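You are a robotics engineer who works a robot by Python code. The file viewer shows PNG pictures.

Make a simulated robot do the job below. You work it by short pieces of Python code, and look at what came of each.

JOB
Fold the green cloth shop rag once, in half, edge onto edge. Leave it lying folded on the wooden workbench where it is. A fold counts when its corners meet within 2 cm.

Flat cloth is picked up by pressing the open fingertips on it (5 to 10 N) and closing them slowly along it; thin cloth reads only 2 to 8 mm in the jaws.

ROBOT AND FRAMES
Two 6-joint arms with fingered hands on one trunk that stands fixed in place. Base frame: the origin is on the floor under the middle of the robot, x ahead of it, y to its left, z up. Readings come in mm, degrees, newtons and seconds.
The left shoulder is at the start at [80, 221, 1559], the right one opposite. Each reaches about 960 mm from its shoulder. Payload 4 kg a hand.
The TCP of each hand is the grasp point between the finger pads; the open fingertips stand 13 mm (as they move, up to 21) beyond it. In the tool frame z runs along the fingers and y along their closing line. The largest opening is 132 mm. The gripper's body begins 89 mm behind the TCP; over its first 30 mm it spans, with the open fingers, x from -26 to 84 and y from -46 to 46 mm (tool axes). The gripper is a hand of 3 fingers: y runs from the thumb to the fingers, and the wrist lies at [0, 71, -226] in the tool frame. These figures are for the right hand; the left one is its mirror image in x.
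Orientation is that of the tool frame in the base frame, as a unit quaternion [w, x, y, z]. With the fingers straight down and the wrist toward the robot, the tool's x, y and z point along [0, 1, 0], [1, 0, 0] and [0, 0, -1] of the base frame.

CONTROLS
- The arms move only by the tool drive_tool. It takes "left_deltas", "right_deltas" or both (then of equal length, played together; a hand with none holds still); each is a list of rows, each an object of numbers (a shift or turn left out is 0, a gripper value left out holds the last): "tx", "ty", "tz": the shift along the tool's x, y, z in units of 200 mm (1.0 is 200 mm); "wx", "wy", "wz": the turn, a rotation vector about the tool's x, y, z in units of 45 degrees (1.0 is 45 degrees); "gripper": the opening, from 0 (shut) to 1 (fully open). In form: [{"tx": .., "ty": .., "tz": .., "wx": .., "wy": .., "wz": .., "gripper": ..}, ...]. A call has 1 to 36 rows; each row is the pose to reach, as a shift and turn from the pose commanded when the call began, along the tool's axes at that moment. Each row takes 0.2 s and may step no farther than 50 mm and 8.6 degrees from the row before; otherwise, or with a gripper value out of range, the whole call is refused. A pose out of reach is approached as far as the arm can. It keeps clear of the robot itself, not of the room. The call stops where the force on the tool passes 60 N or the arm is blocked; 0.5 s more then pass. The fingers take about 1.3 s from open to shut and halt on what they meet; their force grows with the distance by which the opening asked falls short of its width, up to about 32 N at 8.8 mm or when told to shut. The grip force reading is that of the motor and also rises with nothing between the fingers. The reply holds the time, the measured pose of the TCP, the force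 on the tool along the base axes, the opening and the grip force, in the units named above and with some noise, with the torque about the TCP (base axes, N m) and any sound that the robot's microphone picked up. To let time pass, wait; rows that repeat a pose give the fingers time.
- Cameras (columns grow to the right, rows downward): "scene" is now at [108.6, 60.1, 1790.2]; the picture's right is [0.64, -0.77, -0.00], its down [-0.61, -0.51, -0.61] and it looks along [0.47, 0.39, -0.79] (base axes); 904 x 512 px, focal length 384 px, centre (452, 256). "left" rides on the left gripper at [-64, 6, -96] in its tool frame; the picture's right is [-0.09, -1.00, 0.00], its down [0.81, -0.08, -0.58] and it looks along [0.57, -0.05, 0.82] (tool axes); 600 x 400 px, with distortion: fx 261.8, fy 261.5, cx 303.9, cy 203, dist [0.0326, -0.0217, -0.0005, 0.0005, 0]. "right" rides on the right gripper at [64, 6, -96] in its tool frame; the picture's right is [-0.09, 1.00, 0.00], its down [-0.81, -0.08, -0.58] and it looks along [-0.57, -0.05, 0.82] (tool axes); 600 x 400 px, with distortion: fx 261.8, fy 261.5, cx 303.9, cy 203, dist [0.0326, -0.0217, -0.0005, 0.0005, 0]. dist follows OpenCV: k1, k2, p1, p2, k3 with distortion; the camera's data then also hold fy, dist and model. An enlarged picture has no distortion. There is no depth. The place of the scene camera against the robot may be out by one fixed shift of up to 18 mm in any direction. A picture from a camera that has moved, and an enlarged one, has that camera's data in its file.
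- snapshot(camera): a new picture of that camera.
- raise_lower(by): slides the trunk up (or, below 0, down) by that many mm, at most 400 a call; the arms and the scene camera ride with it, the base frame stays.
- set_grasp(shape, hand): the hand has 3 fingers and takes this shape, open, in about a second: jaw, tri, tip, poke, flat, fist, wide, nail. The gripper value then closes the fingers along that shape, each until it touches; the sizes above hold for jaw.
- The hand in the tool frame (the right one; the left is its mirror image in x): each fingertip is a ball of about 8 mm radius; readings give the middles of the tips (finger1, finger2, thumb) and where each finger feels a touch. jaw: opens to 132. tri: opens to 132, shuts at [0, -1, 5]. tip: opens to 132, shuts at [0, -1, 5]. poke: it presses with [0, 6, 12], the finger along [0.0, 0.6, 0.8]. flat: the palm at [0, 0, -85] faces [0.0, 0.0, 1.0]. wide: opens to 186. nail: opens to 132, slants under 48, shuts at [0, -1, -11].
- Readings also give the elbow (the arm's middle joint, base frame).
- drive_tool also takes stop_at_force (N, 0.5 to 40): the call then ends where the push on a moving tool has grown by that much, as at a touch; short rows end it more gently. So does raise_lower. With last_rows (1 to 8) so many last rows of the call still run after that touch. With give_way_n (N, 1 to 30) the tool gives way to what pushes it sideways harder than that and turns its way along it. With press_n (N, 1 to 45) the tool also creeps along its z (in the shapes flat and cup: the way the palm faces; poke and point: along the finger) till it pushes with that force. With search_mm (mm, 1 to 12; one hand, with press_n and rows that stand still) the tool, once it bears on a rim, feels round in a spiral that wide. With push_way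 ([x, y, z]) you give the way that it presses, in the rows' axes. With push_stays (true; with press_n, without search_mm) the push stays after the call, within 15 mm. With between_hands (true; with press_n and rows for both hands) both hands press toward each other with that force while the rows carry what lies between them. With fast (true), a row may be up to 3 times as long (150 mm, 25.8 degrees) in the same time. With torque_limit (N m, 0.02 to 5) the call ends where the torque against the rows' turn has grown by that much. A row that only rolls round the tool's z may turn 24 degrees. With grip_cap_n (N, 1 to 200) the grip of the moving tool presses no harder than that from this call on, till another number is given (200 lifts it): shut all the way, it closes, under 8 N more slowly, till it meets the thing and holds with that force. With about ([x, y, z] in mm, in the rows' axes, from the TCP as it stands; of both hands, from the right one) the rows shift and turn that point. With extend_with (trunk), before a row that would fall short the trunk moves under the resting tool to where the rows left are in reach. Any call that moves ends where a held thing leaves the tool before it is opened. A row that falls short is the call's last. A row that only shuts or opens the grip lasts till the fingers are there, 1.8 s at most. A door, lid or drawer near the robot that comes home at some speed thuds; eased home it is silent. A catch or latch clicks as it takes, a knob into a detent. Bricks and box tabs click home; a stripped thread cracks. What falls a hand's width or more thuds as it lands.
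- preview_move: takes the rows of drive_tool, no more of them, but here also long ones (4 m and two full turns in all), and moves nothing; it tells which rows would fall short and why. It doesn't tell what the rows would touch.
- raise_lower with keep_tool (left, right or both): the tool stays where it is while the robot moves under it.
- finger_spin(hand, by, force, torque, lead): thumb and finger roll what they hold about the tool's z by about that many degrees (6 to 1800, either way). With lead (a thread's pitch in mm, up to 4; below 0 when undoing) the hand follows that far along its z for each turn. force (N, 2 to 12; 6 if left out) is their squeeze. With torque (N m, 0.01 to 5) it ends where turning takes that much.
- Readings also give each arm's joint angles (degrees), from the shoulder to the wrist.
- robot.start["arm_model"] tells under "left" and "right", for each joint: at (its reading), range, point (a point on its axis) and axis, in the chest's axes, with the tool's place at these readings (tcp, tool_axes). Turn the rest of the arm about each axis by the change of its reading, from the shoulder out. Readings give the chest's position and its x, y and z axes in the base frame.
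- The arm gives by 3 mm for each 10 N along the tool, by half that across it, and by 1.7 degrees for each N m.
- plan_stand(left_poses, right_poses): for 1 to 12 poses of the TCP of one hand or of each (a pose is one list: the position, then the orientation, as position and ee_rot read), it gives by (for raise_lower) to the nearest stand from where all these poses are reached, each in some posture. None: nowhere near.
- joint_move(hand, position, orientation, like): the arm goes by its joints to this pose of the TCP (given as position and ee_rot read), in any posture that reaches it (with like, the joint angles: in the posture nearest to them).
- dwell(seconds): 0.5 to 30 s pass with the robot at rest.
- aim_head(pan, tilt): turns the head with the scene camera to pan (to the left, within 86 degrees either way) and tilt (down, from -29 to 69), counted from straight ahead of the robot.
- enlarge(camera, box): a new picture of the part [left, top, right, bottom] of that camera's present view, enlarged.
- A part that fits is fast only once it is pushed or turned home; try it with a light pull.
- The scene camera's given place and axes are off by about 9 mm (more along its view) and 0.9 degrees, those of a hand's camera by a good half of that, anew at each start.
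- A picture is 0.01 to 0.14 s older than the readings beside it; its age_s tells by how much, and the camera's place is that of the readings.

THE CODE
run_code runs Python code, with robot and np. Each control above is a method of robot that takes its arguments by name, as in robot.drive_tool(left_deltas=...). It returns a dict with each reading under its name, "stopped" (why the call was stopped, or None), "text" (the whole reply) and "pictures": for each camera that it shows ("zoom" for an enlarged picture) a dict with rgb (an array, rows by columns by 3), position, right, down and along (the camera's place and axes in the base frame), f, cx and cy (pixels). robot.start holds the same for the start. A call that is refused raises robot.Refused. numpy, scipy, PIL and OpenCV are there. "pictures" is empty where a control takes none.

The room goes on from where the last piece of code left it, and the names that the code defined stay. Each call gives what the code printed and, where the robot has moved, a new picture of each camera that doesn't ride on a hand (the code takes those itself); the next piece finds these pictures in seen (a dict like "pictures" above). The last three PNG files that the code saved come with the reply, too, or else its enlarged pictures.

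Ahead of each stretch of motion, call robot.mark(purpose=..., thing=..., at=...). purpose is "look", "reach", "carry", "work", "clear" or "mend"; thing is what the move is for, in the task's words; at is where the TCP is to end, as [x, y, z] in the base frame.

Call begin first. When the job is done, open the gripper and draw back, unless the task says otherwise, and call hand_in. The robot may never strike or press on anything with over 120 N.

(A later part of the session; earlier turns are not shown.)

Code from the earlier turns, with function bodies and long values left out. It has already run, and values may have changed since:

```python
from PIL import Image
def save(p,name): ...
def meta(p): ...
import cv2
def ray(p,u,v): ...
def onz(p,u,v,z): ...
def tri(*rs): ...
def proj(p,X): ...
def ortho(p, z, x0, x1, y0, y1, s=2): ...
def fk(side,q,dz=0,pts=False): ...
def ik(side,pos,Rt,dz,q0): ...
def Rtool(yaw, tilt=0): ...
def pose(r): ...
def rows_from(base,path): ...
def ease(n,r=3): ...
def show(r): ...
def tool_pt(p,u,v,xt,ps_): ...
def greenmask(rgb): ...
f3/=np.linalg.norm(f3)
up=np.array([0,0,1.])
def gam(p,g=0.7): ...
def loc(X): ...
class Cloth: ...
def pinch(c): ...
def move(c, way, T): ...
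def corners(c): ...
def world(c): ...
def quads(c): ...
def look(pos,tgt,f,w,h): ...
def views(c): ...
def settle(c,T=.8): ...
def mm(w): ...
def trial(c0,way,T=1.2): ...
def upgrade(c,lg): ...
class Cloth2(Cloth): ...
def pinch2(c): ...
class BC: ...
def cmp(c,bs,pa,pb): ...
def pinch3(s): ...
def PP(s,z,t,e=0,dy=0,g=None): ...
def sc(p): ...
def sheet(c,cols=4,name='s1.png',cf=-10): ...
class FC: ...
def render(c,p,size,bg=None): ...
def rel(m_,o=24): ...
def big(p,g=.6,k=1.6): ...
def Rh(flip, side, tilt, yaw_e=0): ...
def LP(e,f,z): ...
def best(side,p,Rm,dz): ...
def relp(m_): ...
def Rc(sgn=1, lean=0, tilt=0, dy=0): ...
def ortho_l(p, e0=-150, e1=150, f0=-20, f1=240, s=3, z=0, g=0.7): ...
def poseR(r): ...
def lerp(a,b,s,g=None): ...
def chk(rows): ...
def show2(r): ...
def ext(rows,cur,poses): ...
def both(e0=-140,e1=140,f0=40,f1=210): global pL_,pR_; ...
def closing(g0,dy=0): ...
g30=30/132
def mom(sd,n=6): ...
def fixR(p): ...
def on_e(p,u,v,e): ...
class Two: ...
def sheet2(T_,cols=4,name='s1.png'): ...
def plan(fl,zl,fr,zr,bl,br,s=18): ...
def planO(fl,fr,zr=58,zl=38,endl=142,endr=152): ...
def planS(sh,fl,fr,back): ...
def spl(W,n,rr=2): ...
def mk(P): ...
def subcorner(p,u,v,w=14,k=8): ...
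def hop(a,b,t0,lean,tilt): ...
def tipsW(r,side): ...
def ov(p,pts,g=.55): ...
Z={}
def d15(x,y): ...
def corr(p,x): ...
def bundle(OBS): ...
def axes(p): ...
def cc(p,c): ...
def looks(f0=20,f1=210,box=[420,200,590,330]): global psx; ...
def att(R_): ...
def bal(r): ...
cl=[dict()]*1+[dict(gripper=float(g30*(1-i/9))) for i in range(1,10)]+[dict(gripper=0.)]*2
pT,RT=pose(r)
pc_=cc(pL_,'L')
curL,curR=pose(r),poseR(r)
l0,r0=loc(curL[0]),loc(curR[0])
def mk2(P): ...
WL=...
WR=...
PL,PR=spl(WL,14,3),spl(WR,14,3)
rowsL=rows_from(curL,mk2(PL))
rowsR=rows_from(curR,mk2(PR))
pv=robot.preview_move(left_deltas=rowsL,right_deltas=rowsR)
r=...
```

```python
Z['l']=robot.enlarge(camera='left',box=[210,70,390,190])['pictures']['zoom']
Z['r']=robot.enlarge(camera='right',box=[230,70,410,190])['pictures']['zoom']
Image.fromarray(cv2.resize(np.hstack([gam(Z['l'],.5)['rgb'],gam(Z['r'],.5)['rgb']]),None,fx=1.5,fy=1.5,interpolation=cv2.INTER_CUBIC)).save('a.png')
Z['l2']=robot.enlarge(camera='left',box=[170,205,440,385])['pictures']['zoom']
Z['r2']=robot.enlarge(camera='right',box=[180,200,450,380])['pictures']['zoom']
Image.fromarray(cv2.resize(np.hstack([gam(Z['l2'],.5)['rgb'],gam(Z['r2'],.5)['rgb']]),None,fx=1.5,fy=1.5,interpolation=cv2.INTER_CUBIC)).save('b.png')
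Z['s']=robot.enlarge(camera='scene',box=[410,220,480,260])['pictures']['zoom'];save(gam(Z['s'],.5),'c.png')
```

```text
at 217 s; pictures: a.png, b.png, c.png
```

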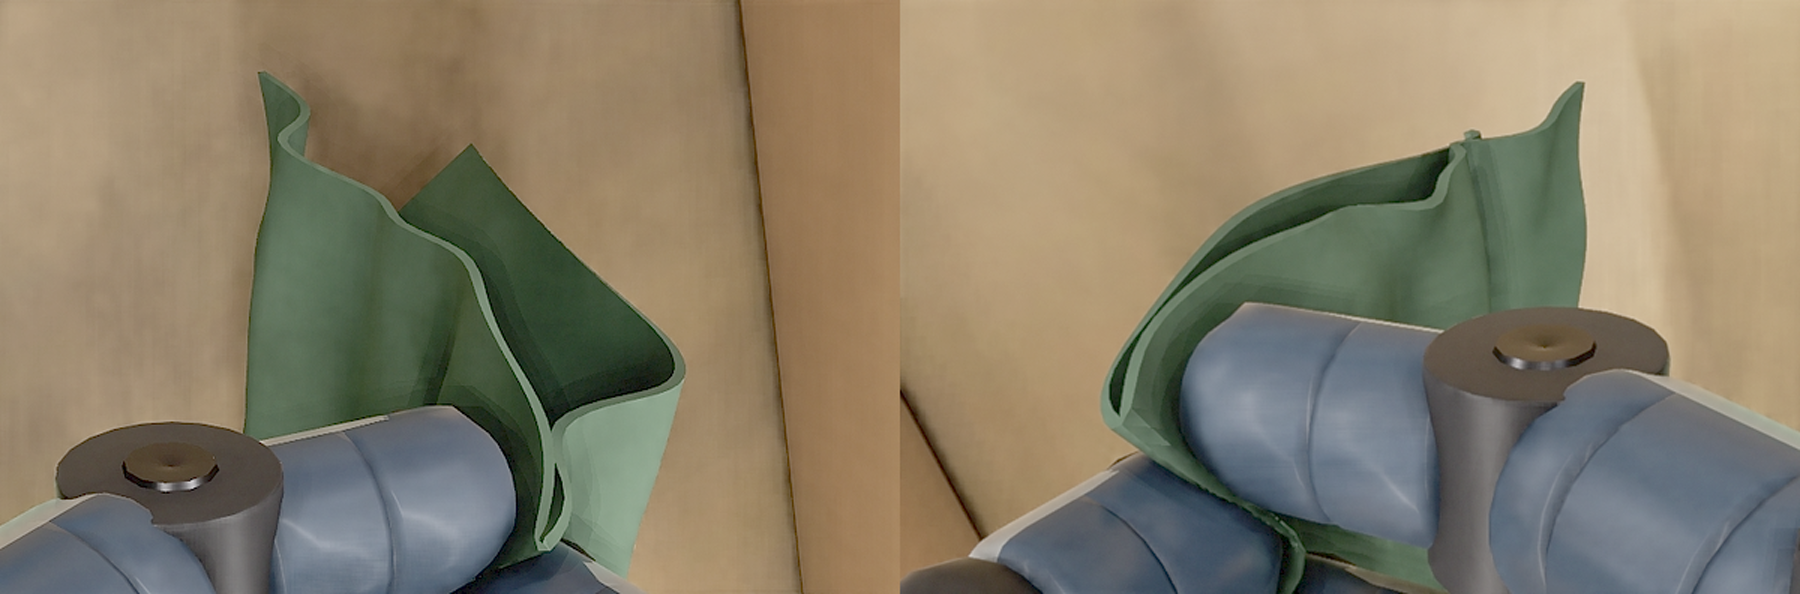

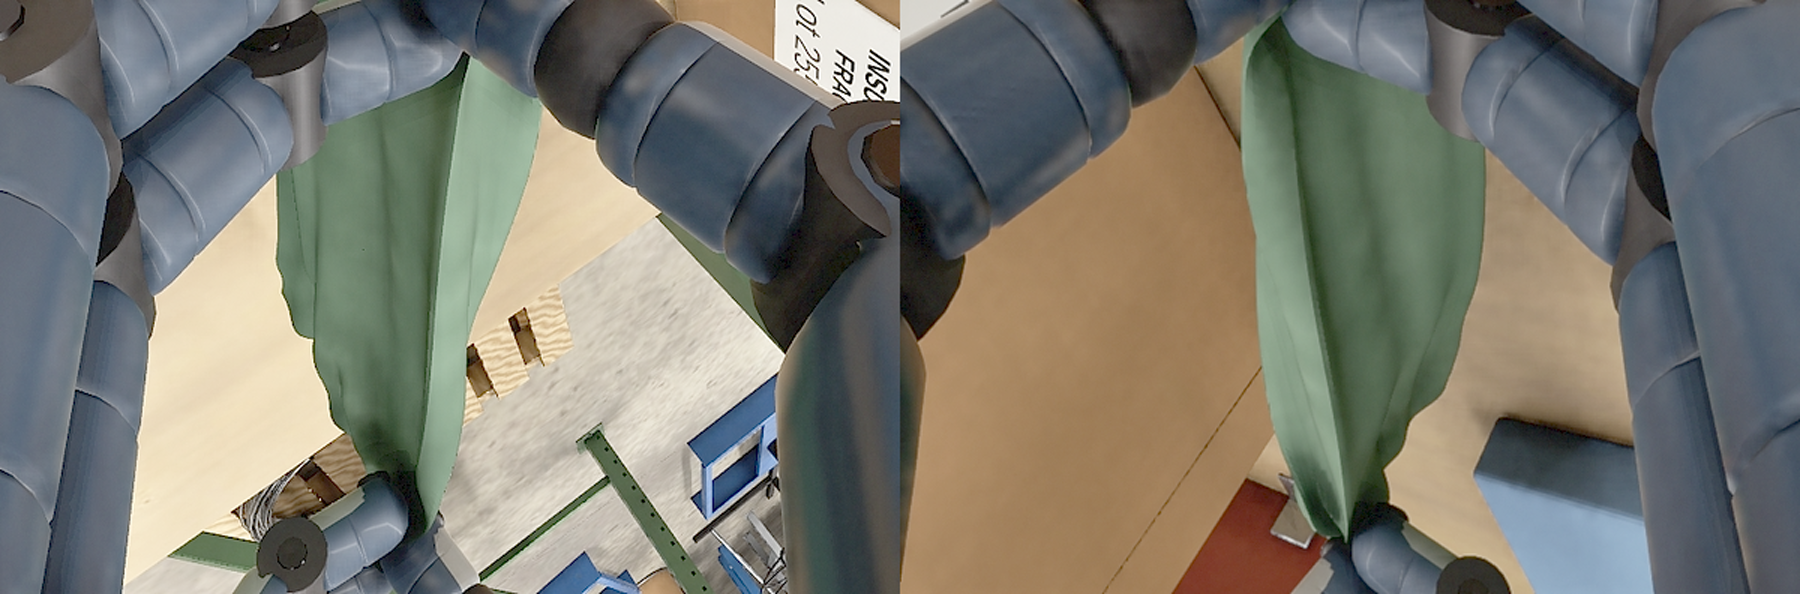

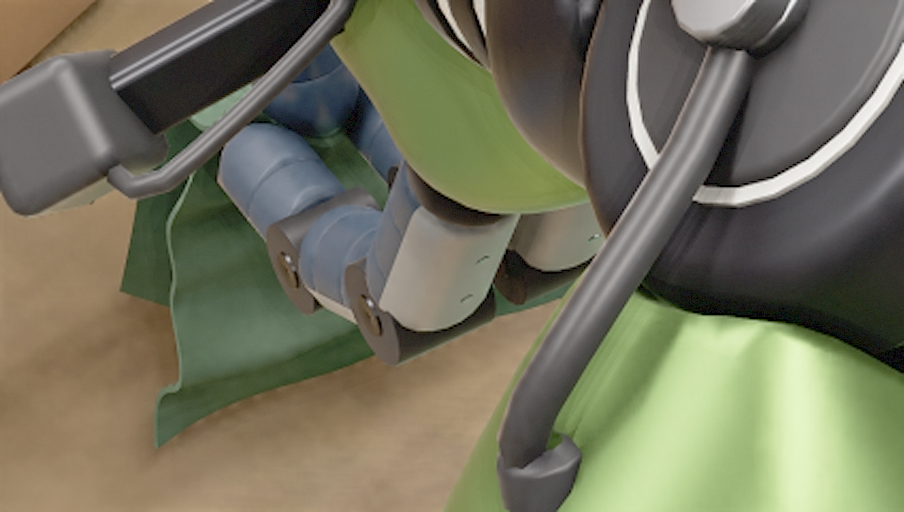

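```python
zl=cc(Z['l'],'L');zs=cc(Z['s'],'S');zr=cc(Z['r'],'R')
for nm,a,b in (('D',(260,72),(158,447)),('C',(471,145),(121,291)),('kinkD',(282,137),(162,392))):
    X,e_=tri(ray(zl,*d15(*a)),ray(zs,*b));print(nm,loc(X),np.round(e_,1))
for nm,a in (('A',(1470,133)),('B',(1582,83))):
    o,d=ray(zr,*d15(*a))
    print(nm,[np.round(loc(o+d*(883+z-o[2])/d[2])) for z in (10,20,30,40,50)])
print(loc(zr['position']),loc(zl['position']))
Z['l3']=robot.enlarge(camera='left',box=[230,260,350,340])['pictures']['zoom']
Z['r3']=robot.enlarge(camera='right',box=[280,270,400,350])['pictures']['zoom']
def mark_pts(p,pts):
    im=np.ascontiguousarray(gam(p,.5)['rgb'])
    for X,c in pts:
        u,v=proj(p,X);cv2.circle(im,(int(u),int(v)),2,c,-1)
    return im
pts=[]
for a,c in (((1470,133),(255,0,0)),((1582,83),(0,0,255))):
    o,d=ray(zr,*d15(*a));pts+=[(o+d*(883+z-o[2])/d[2],c) for z in (10,20,30,40,50)]
Image.fromarray(cv2.resize(np.hstack([mark_pts(cc(Z['l3'],'L'),pts),gam(Z['r3'],.5)['rgb']]),None,fx=1.5,fy=1.5,interpolation=cv2.INTER_CUBIC)).save('a.png')
```

```text
D [-121.8   28.5   45.7] [0.4 0.4]
C [-120.    16.    75.2] [0.3 0.3]
kinkD [-121.7   35.6   69.5] [0.9 0.9]
A [array([89., 11., 10.]), array([92., 15., 20.]), array([94., 20., 30.]), array([97., 24., 40.]), array([100.,  29.,  50.])]
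B [array([96., 27., 10.]), array([99., 31., 20.]), array([101.,  35.,  30.]), array([103.,  38.,  40.]), array([105.,  42.,  50.])]
[137.9  95.6 194.2] [-155.9   91.8  202.9]
at 222 s; pictures: a.png
```

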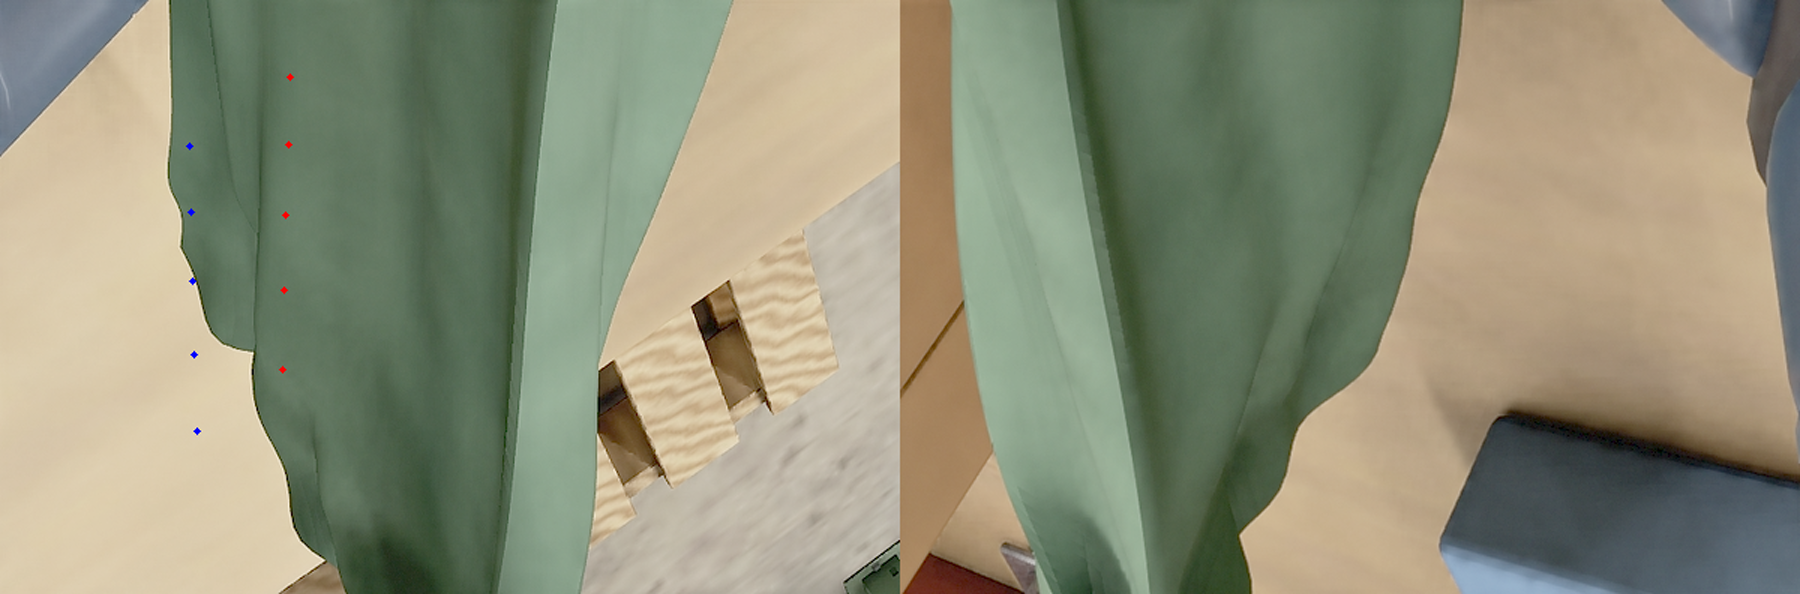

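```python
curL,curR=pose(r),poseR(r);l0,r0=loc(curL[0]),loc(curR[0])
K=[(44,106,31),(66,84,32),(100,58,34),(136,36,37),(163,23,39),(173,19,40)]
WL=[[*l0,30,0,0]]+[[-91,f_,z_,t_,0,0] for f_,z_,t_ in K]
WR=[[*r0,32,.5,0]]+[[85.3,f_,z_,max(t_,32),.5,0] for f_,z_,t_ in K]
PL,PR=spl(WL,13,2),spl(WR,13,2)
rowsL=rows_from(curL,mk2(PL));rowsR=rows_from(curR,mk2(PR))
print(chk(rowsL),chk(rowsR),np.round(PL[:,1:3]).tolist())
pv=robot.preview_move(left_deltas=rowsL,right_deltas=rowsR);print(pv['text'])
if pv['text'].startswith('every row is in reach'):
    robot.mark(purpose='carry',thing='green cloth shop rag',at=[float(x) for x in LP(-91,173,19)])
    r=robot.drive_tool(left_deltas=rowsL,right_deltas=rowsR);show2(r)
    looks(30,230)
```

```text
(np.float64(16.1), np.float64(1.1)) (np.float64(15.9), np.float64(1.1)) [[40.0, 116.0], [44.0, 107.0], [53.0, 94.0], [66.0, 84.0], [78.0, 74.0], [91.0, 65.0], [103.0, 56.0], [117.0, 47.0], [130.0, 39.0], [144.0, 32.0], [158.0, 25.0], [168.0, 21.0], [173.0, 19.0]]
every row is in reach
left fingertips at the last pose, as now bent (base frame): [[437.0, 303.0, 897.0], [459.0, 295.0, 897.0], [450.0, 305.0, 905.0]]
right fingertips at the last pose, as now bent (base frame): [[626.0, 240.0, 897.0], [603.0, 247.0, 897.0], [617.0, 250.0, 905.0]]
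stopped None t 229.9 chest [2.5, 2.0, 1380.8]
left loc [-90.  172.9  18.8] F [-0.5, -0.3, -0.3] None gap 6.0 grip 31.9 tips [[-12.2, 4.8, 1.9], [12.3, 5.4, 2.7], [0.3, -5.0, -0.2]] q [-19.7, -9.1, 0.0, 109.3, -80.6, -92.5, -99.5] elbow [55.3, 227.1, 1007.0]
right loc [ 84.1 172.1  17.4] F [-0.3, 0.0, 0.2] None gap 5.5 grip 31.5 tips [[12.3, 4.7, 2.5], [-11.7, 5.2, 3.7], [0.3, -5.0, 1.4]] q [-30.8, 26.4, 0.0, 64.5, 73.9, -41.5, 102.2] elbow [253.7, -116.2, 1061.2]
at 231 s; pictures: scene, l1.png, o1.png, z2.png
```

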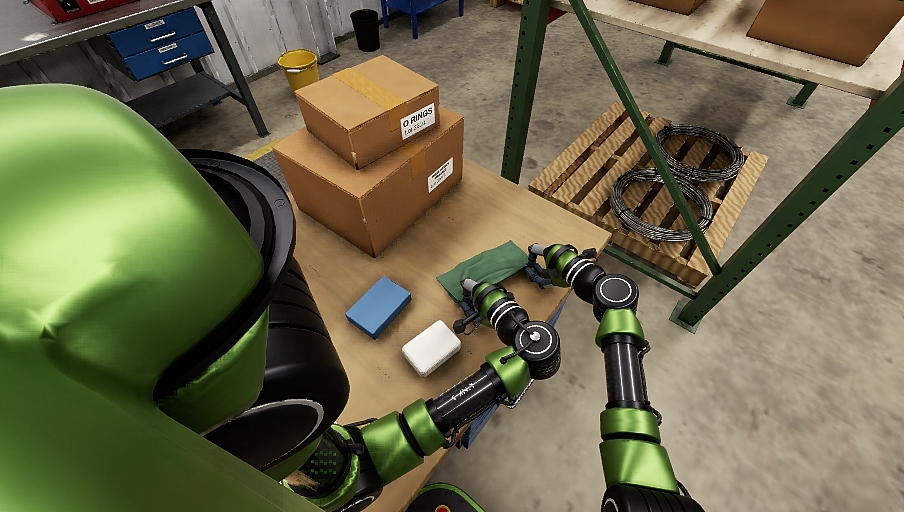

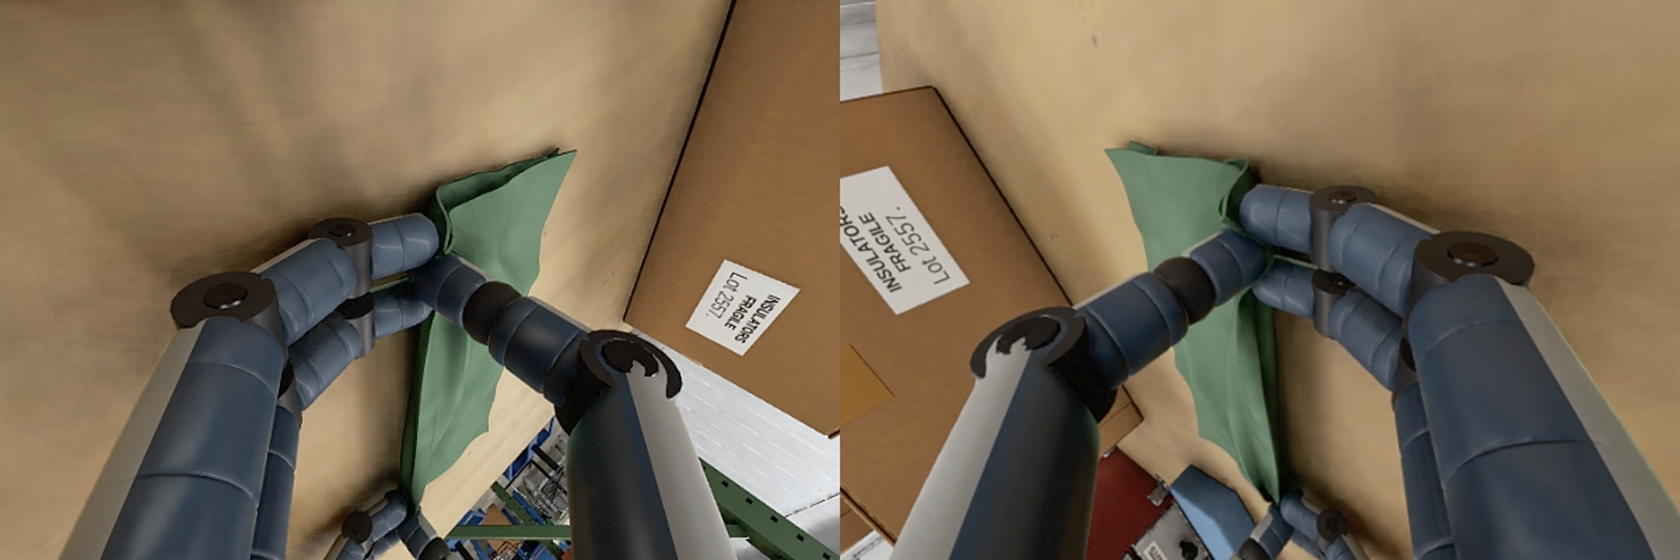

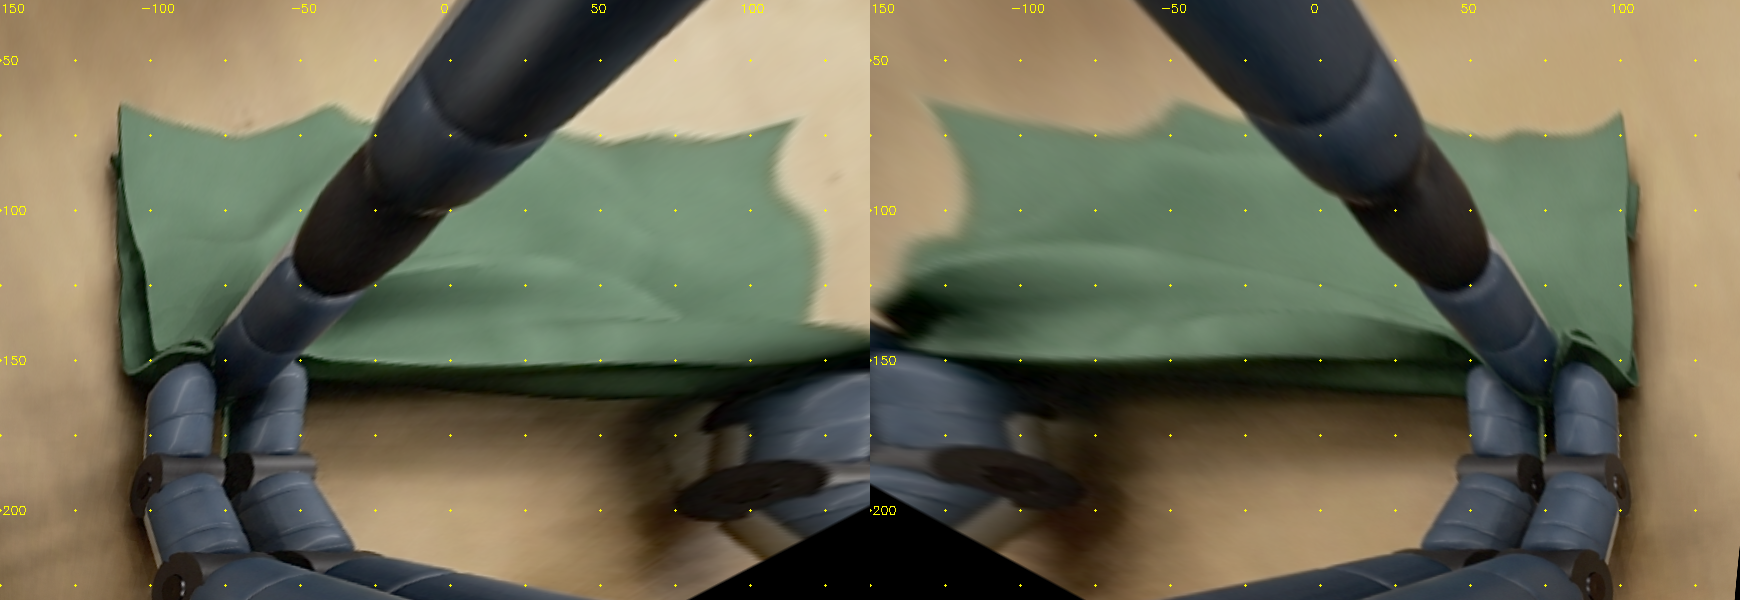

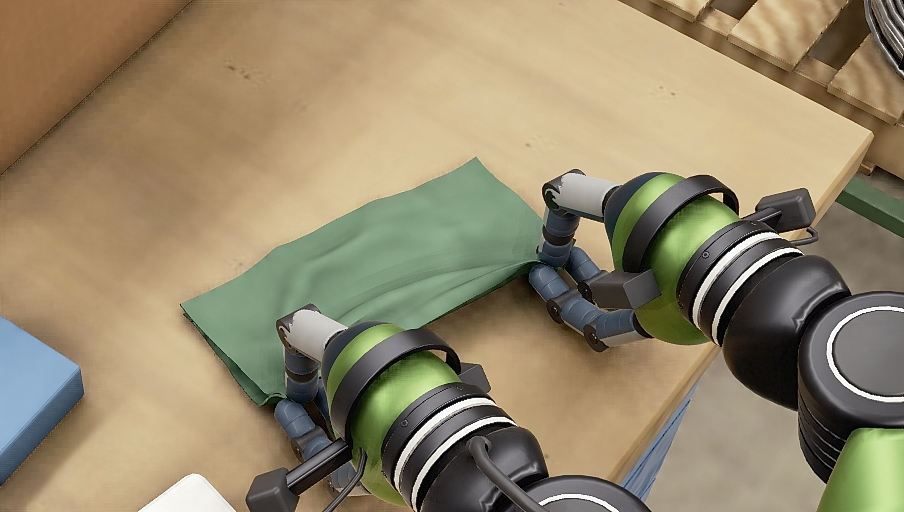

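```python
Z['l']=robot.enlarge(camera='left',box=[300,85,426,169])['pictures']['zoom']
Z['r']=robot.enlarge(camera='right',box=[178,80,304,164])['pictures']['zoom']
Image.fromarray(cv2.resize(np.hstack([gam(Z['l'],.5)['rgb'],gam(Z['r'],.5)['rgb']]),None,fx=1.5,fy=1.5,interpolation=cv2.INTER_CUBIC)).save('a.png')
Z['s']=robot.enlarge(camera='scene',box=[425,268,485,304])['pictures']['zoom'];save(gam(Z['s'],.5),'b.png')
Z['s2']=robot.enlarge(camera='scene',box=[485,232,545,268])['pictures']['zoom'];save(gam(Z['s2'],.5),'c.png')
```

```text
at 231 s; pictures: a.png, b.png, c.png
```

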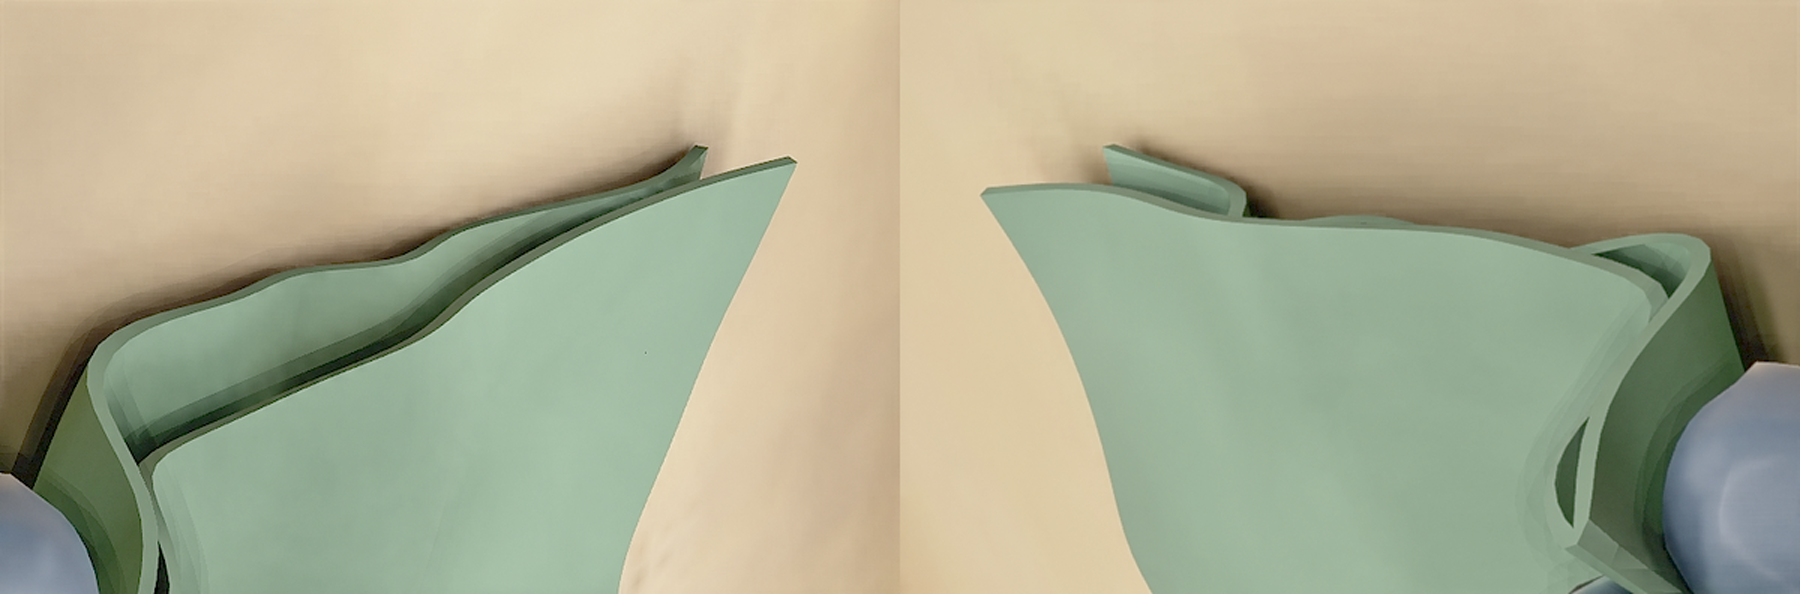

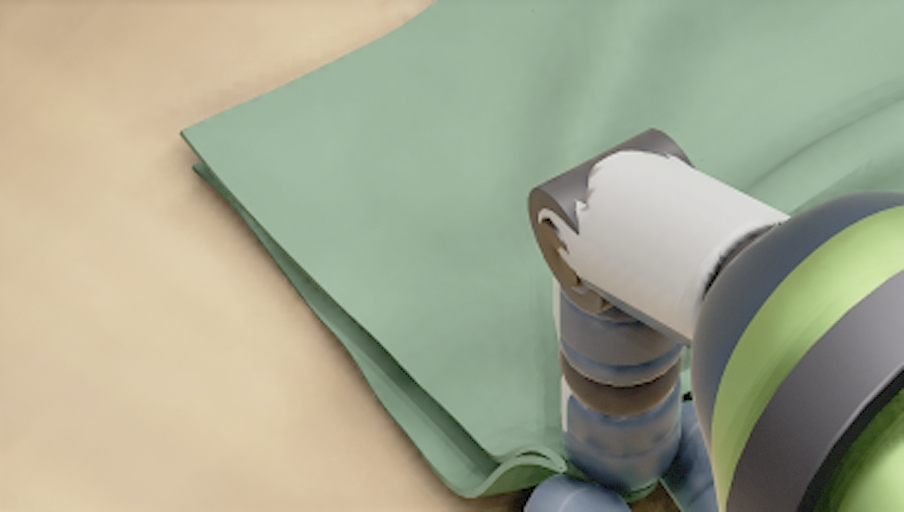

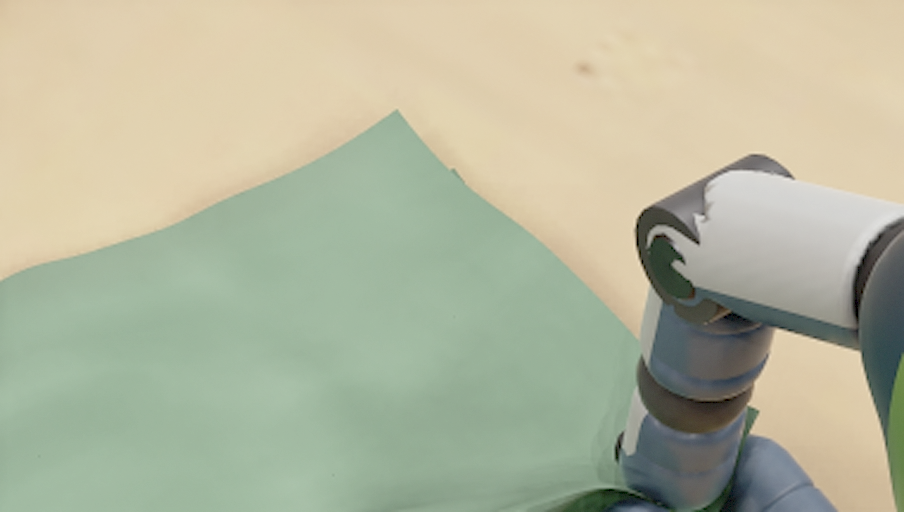

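```python
zl=cc(Z['l'],'L');zr=cc(Z['r'],'R');zs=cc(Z['s'],'S');zs2=cc(Z['s2'],'S')
Q={}
for nm,p,a,q,b in (('C',zl,(797,162),zs,(181,131)),('D',zl,(708,149),zs,(193,166)),('B',zr,(981,195),zs2,(398,109)),('A',zr,(1104,150),zs2,(454,168))):
    X,e_=tri(ray(p,*d15(*a)),ray(q,*b));Q[nm]=loc(X);print(nm,loc(X),np.round(e_,1))
print('CD',np.linalg.norm(Q['C']-Q['D']),'AB',np.linalg.norm(Q['A']-Q['B']))
```

```text
C [-112.4   74.     5.2] [0.2 0.2]
D [-111.8   76.4   -2.4] [0.2 0.2]
B [102.5  75.3   4.9] [1.3 1.3]
A [106.   88.   -0.6] [1.4 1.4]
CD 7.985673264737978 AB 14.24943191095422
at 231 s; pictures: none, as the robot has not moved
```

```python
K=[(-2,-1,.08),(-5,-4,.14),(-9,-6,.19),(-17,-7,g30),(-29,-7,g30),(-42,-7,g30),(-52,-7,g30),(-57,-7,g30)]
rows=[dict(tz=a/200,ty=b/200,gripper=float(g)) for a,b,g in K]
pv=robot.preview_move(left_deltas=rows,right_deltas=rows);print(pv['text'])
if pv['text'].startswith('every row is in reach'):
    p_,R_=pose(r);robot.mark(purpose='clear',thing='green cloth shop rag',at=[float(x) for x in p_+R_@np.array([0,-7,-57])])
    r=robot.drive_tool(left_deltas=rows,right_deltas=rows);show2(r)
    looks(30,230)
```

```text
every row is in reach
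left fingertips at the last pose, as now bent (base frame): [[426.0, 273.0, 945.0], [449.0, 266.0, 944.0], [440.0, 275.0, 953.0]]
right fingertips at the last pose, as now bent (base frame): [[616.0, 210.0, 946.0], [593.0, 218.0, 945.0], [606.0, 220.0, 953.0]]
stopped None t 232.6 chest [2.3, 1.7, 1380.8]
left loc [-91.3 202.4  66.9] F [0.8, -0.7, -0.5] None gap 29.6 grip 0.1 tips [[-11.3, 22.9, 5.3], [12.2, 22.8, 4.3], [0.2, -23.9, 3.6]] q [-25.2, -8.0, 0.0, 116.3, -82.8, -99.0, -106.8] elbow [65.8, 225.5, 1005.8]
right loc [ 85.8 203.1  68.5] F [0.3, -0.5, -0.1] None gap 28.6 grip 0.1 tips [[11.5, 22.8, 4.9], [-12.2, 23.9, 6.1], [0.5, -23.5, 4.2]] q [-28.5, 22.4, 0.0, 78.9, 64.9, -47.3, 115.0] elbow [238.2, -136.3, 1048.0]
at 233 s; pictures: scene, l1.png, o1.png, z2.png
```

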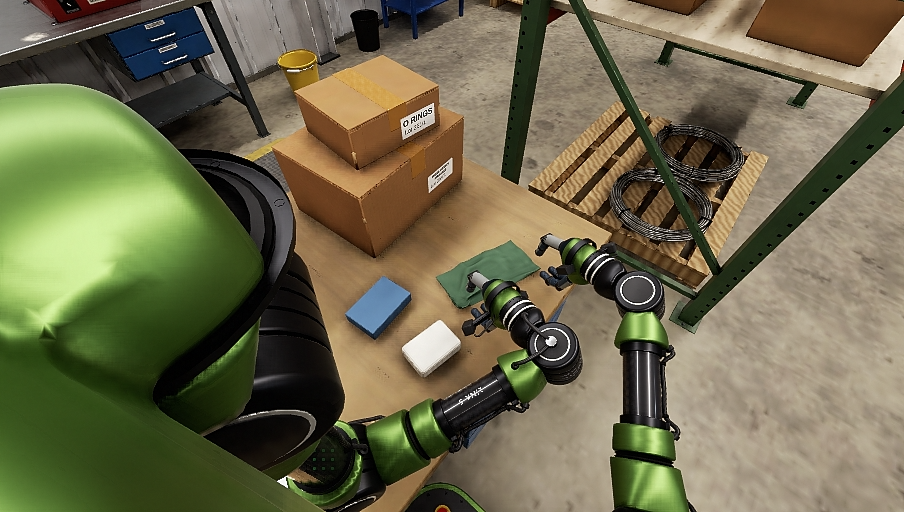

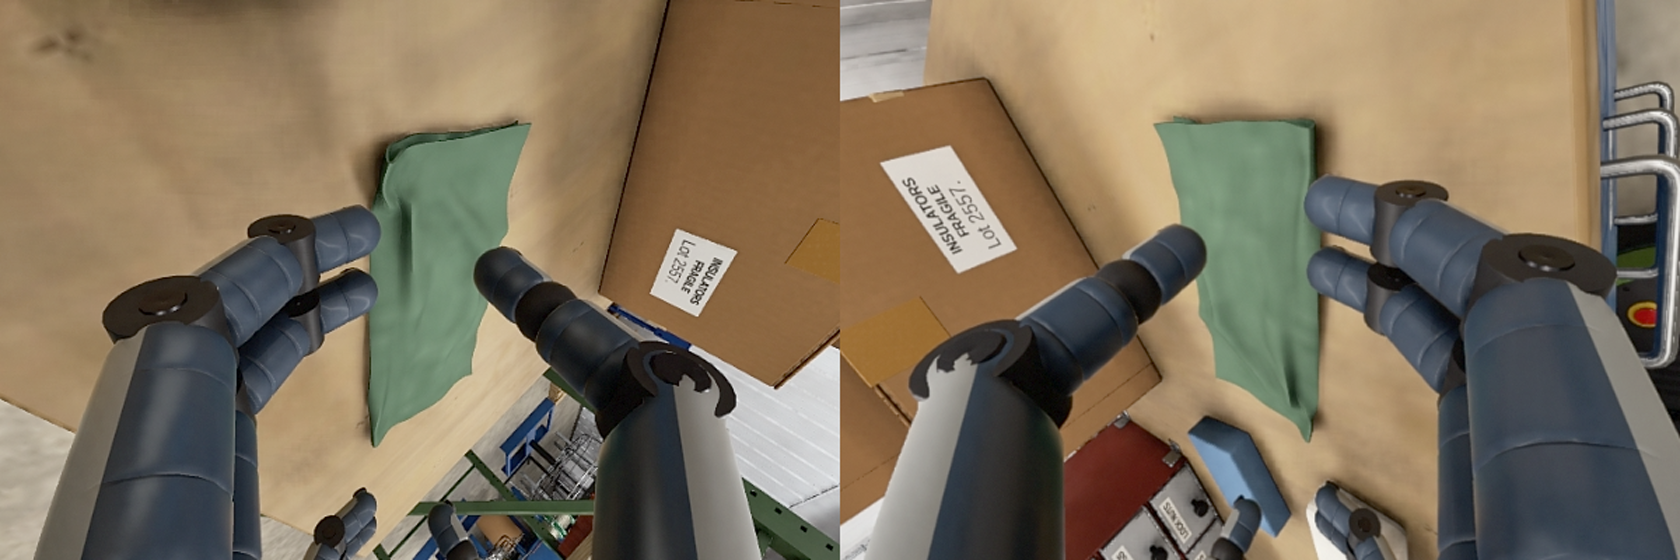

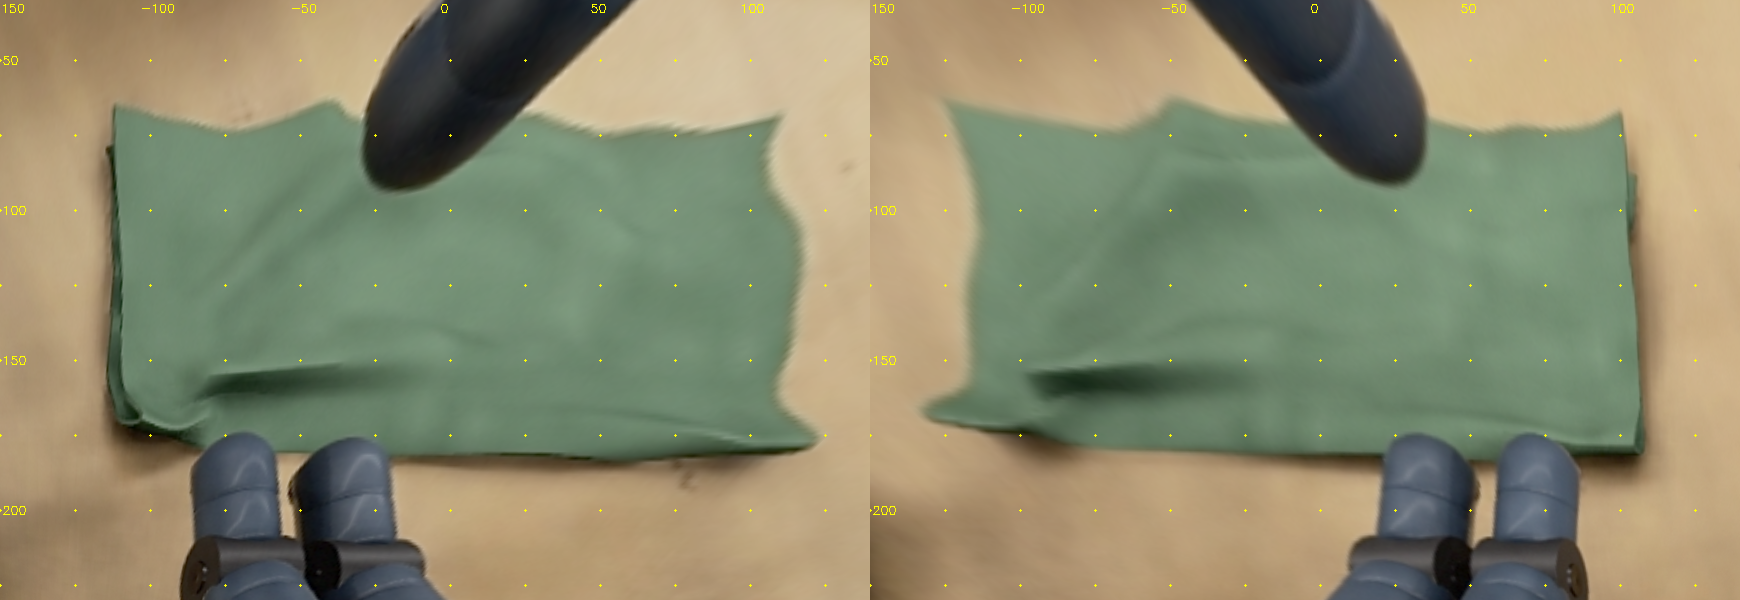

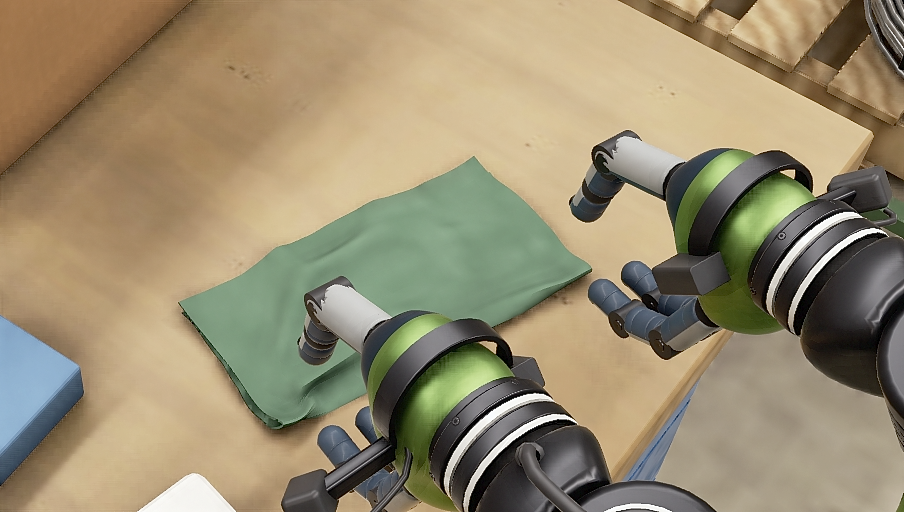

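```python
Z['l']=robot.enlarge(camera='left',box=[265,65,391,149])['pictures']['zoom']
Z['r']=robot.enlarge(camera='right',box=[215,55,341,139])['pictures']['zoom']
Image.fromarray(cv2.resize(np.hstack([gam(Z['l'],.5)['rgb'],gam(Z['r'],.5)['rgb']]),None,fx=1.5,fy=1.5,interpolation=cv2.INTER_CUBIC)).save('a.png')
Z['s']=robot.enlarge(camera='scene',box=[422,270,492,312])['pictures']['zoom']
Z['s2']=robot.enlarge(camera='scene',box=[485,232,555,274])['pictures']['zoom']
Image.fromarray(np.hstack([gam(Z['s'],.5)['rgb'],gam(Z['s2'],.5)['rgb']])).save('b.png')
Z['l2']=robot.enlarge(camera='left',box=[245,245,371,329])['pictures']['zoom']
Z['r2']=robot.enlarge(camera='right',box=[235,240,361,324])['pictures']['zoom']
Image.fromarray(cv2.resize(np.hstack([gam(Z['l2'],.5)['rgb'],gam(Z['r2'],.5)['rgb']]),None,fx=1.5,fy=1.5,interpolation=cv2.INTER_CUBIC)).save('c.png');print(Z['s']['rgb'].shape)
```

```text
(512, 904, 3)
at 233 s; pictures: a.png, b.png, c.png
```

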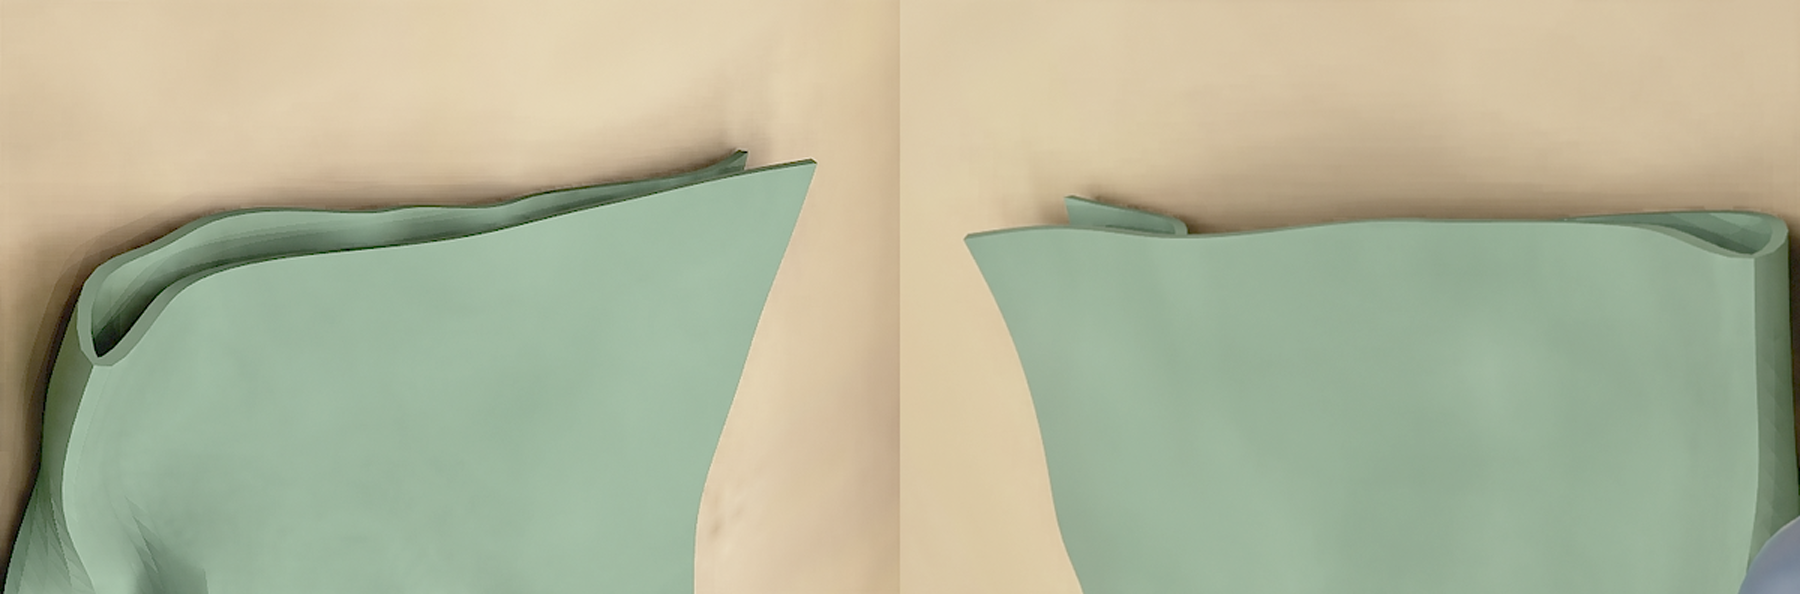

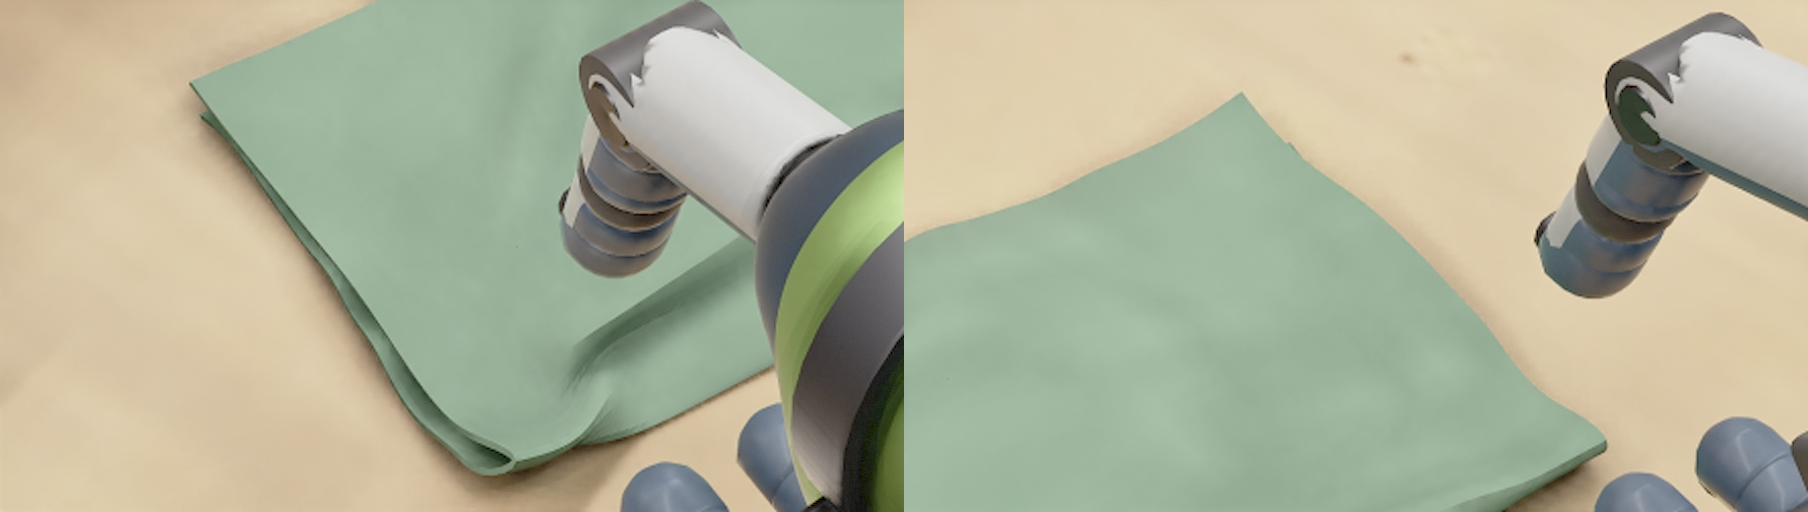

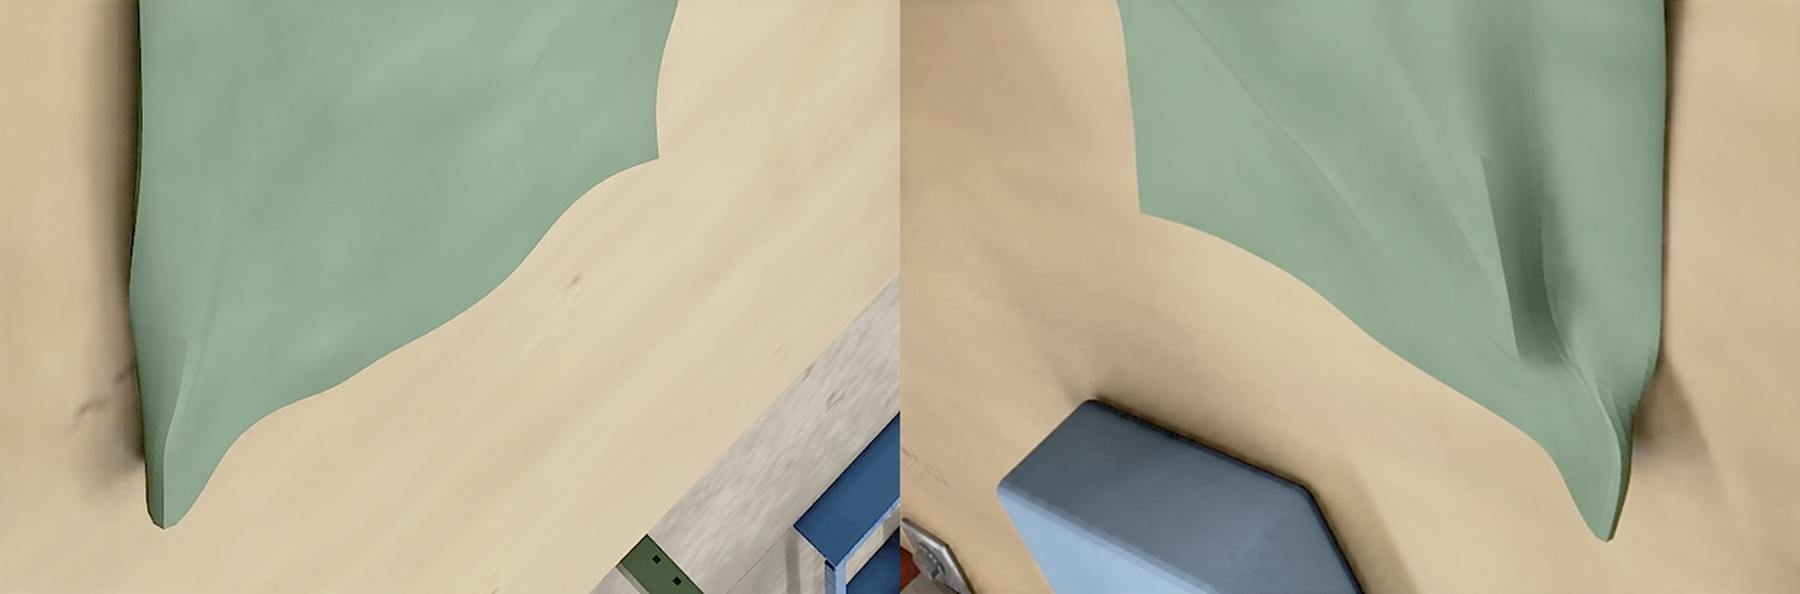

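```python
zl=cc(Z['l'],'L');zr=cc(Z['r'],'R');zs=cc(Z['s'],'S');zs2=cc(Z['s2'],'S');zl2=cc(Z['l2'],'L');zr2=cc(Z['r2'],'R')
RS={'C':[ray(zl,*d15(817,164)),ray(zs,190,82),ray(zr2,*d15(1141,212))],
'D':[ray(zl,*d15(748,153)),ray(zs,200,114)],
'B':[ray(zr,*d15(964,240)),ray(zs2,1242-904,92),ray(zl2,*d15(659,158))],
'A':[ray(zr,*d15(1065,199)),ray(zs2,1290-904,142)],
'foldL':[ray(zl,*d15(102,365)),ray(zs,515,458),ray(zr2,*d15(1607,541))],
'foldR':[ray(zr,*d15(1755,258)),ray(zl2,*d15(165,528))]}
Q={}
for k,v in RS.items():
    X,e_=tri(*v);Q[k]=loc(X);print(k,Q[k],np.round(e_,1),' two-view',loc(tri(*v[:2])[0]))
print('CD',np.linalg.norm(Q['C']-Q['D']),'AB',np.linalg.norm(Q['A']-Q['B']))
# worst case: lower corners taken at several heights along the hand camera's ray
for k,t in (('D','C'),('A','B')):
    o,d=RS[k][0]
    print(k,[(z,round(float(np.linalg.norm(loc(o+d*(883+z-o[2])/d[2])-Q[t])),1)) for z in (-2,0,2,4)])
```

```text
C [-113.5   73.7    6.4] [0.2 0.5 0.5]  two-view [-113.4   73.3    6.4]
D [-113.1   75.9   -1.4] [0.3 0.3]  two-view [-113.1   75.9   -1.4]
B [101.6  74.4   5.6] [0.8 0.9 0.1]  two-view [101.6  74.6   5.7]
A [105.3  87.    0.1] [0.9 0.9]  two-view [105.3  87.    0.1]
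foldL [-107.2  178.1   13. ] [0.2 0.7 0.9]  two-view [-106.3  176.2   10.6]
foldR [106.3 183.4   7.9] [0.6 0.6]  two-view [106.3 183.4   7.9]
CD 8.125010882674829 AB 14.202868899396641
D [(-2, 8.6), (0, 7.7), (2, 8.4), (4, 10.3)]
A [(-2, 13.7), (0, 15.3), (2, 17.4), (4, 19.8)]
at 233 s; pictures: none, as the robot has not moved
```

```python
curL,curR=pose(r),poseR(r)
d_=f3*20+up*95
ss=ease(8,2)
gs=[g30+(1-g30)*max(0,(i-0)/7) for i in range(8)]
rowsL=rows_from(curL,[(curL[0]+d_*s,curL[1],min(1.,g)) for s,g in zip(ss,gs)]);rowsR=rows_from(curR,[(curR[0]+d_*s,curR[1],min(1.,g)) for s,g in zip(ss,gs)])
pv=robot.preview_move(left_deltas=rowsL,right_deltas=rowsR);print(pv['text'])
if pv['text'].startswith('every row is in reach'):
    robot.mark(purpose='clear',thing='green cloth shop rag',at=[float(x) for x in curL[0]+d_])
    r=robot.drive_tool(left_deltas=rowsL,right_deltas=rowsR);show2(r)
    looks(30,230)
```

```text
every row is in reach
left fingertips at the last pose, as now bent (base frame): [[416.0, 243.0, 1026.0], [439.0, 235.0, 1026.0], [439.0, 273.0, 1057.0]]
right fingertips at the last pose, as now bent (base frame): [[606.0, 179.0, 1028.0], [583.0, 188.0, 1027.0], [605.0, 217.0, 1058.0]]
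stopped None t 234.8 chest [2.6, 1.6, 1380.8]
left loc [-91.3 224.9 161.3] F [0.0, -0.5, -1.2] None gap 131.3 grip 0.2 tips [[-11.9, 73.0, 4.9], [11.8, 72.8, 5.5], [-0.3, -73.9, 5.0]] q [-29.1, -2.1, 0.0, 127.3, -87.9, -103.9, -123.7] elbow [101.4, 211.3, 1008.1]
right loc [ 86.4 224.2 163.3] F [-0.6, 0.3, 0.1] None gap 132.0 grip 0.0 tips [[12.4, 74.4, 5.3], [-12.3, 74.3, 4.6], [0.2, -74.7, 3.6]] q [-26.9, 23.3, 0.0, 93.7, 55.3, -56.6, 131.4] elbow [242.9, -138.9, 1051.1]
at 235 s; pictures: scene, l1.png, o1.png, z2.png
```

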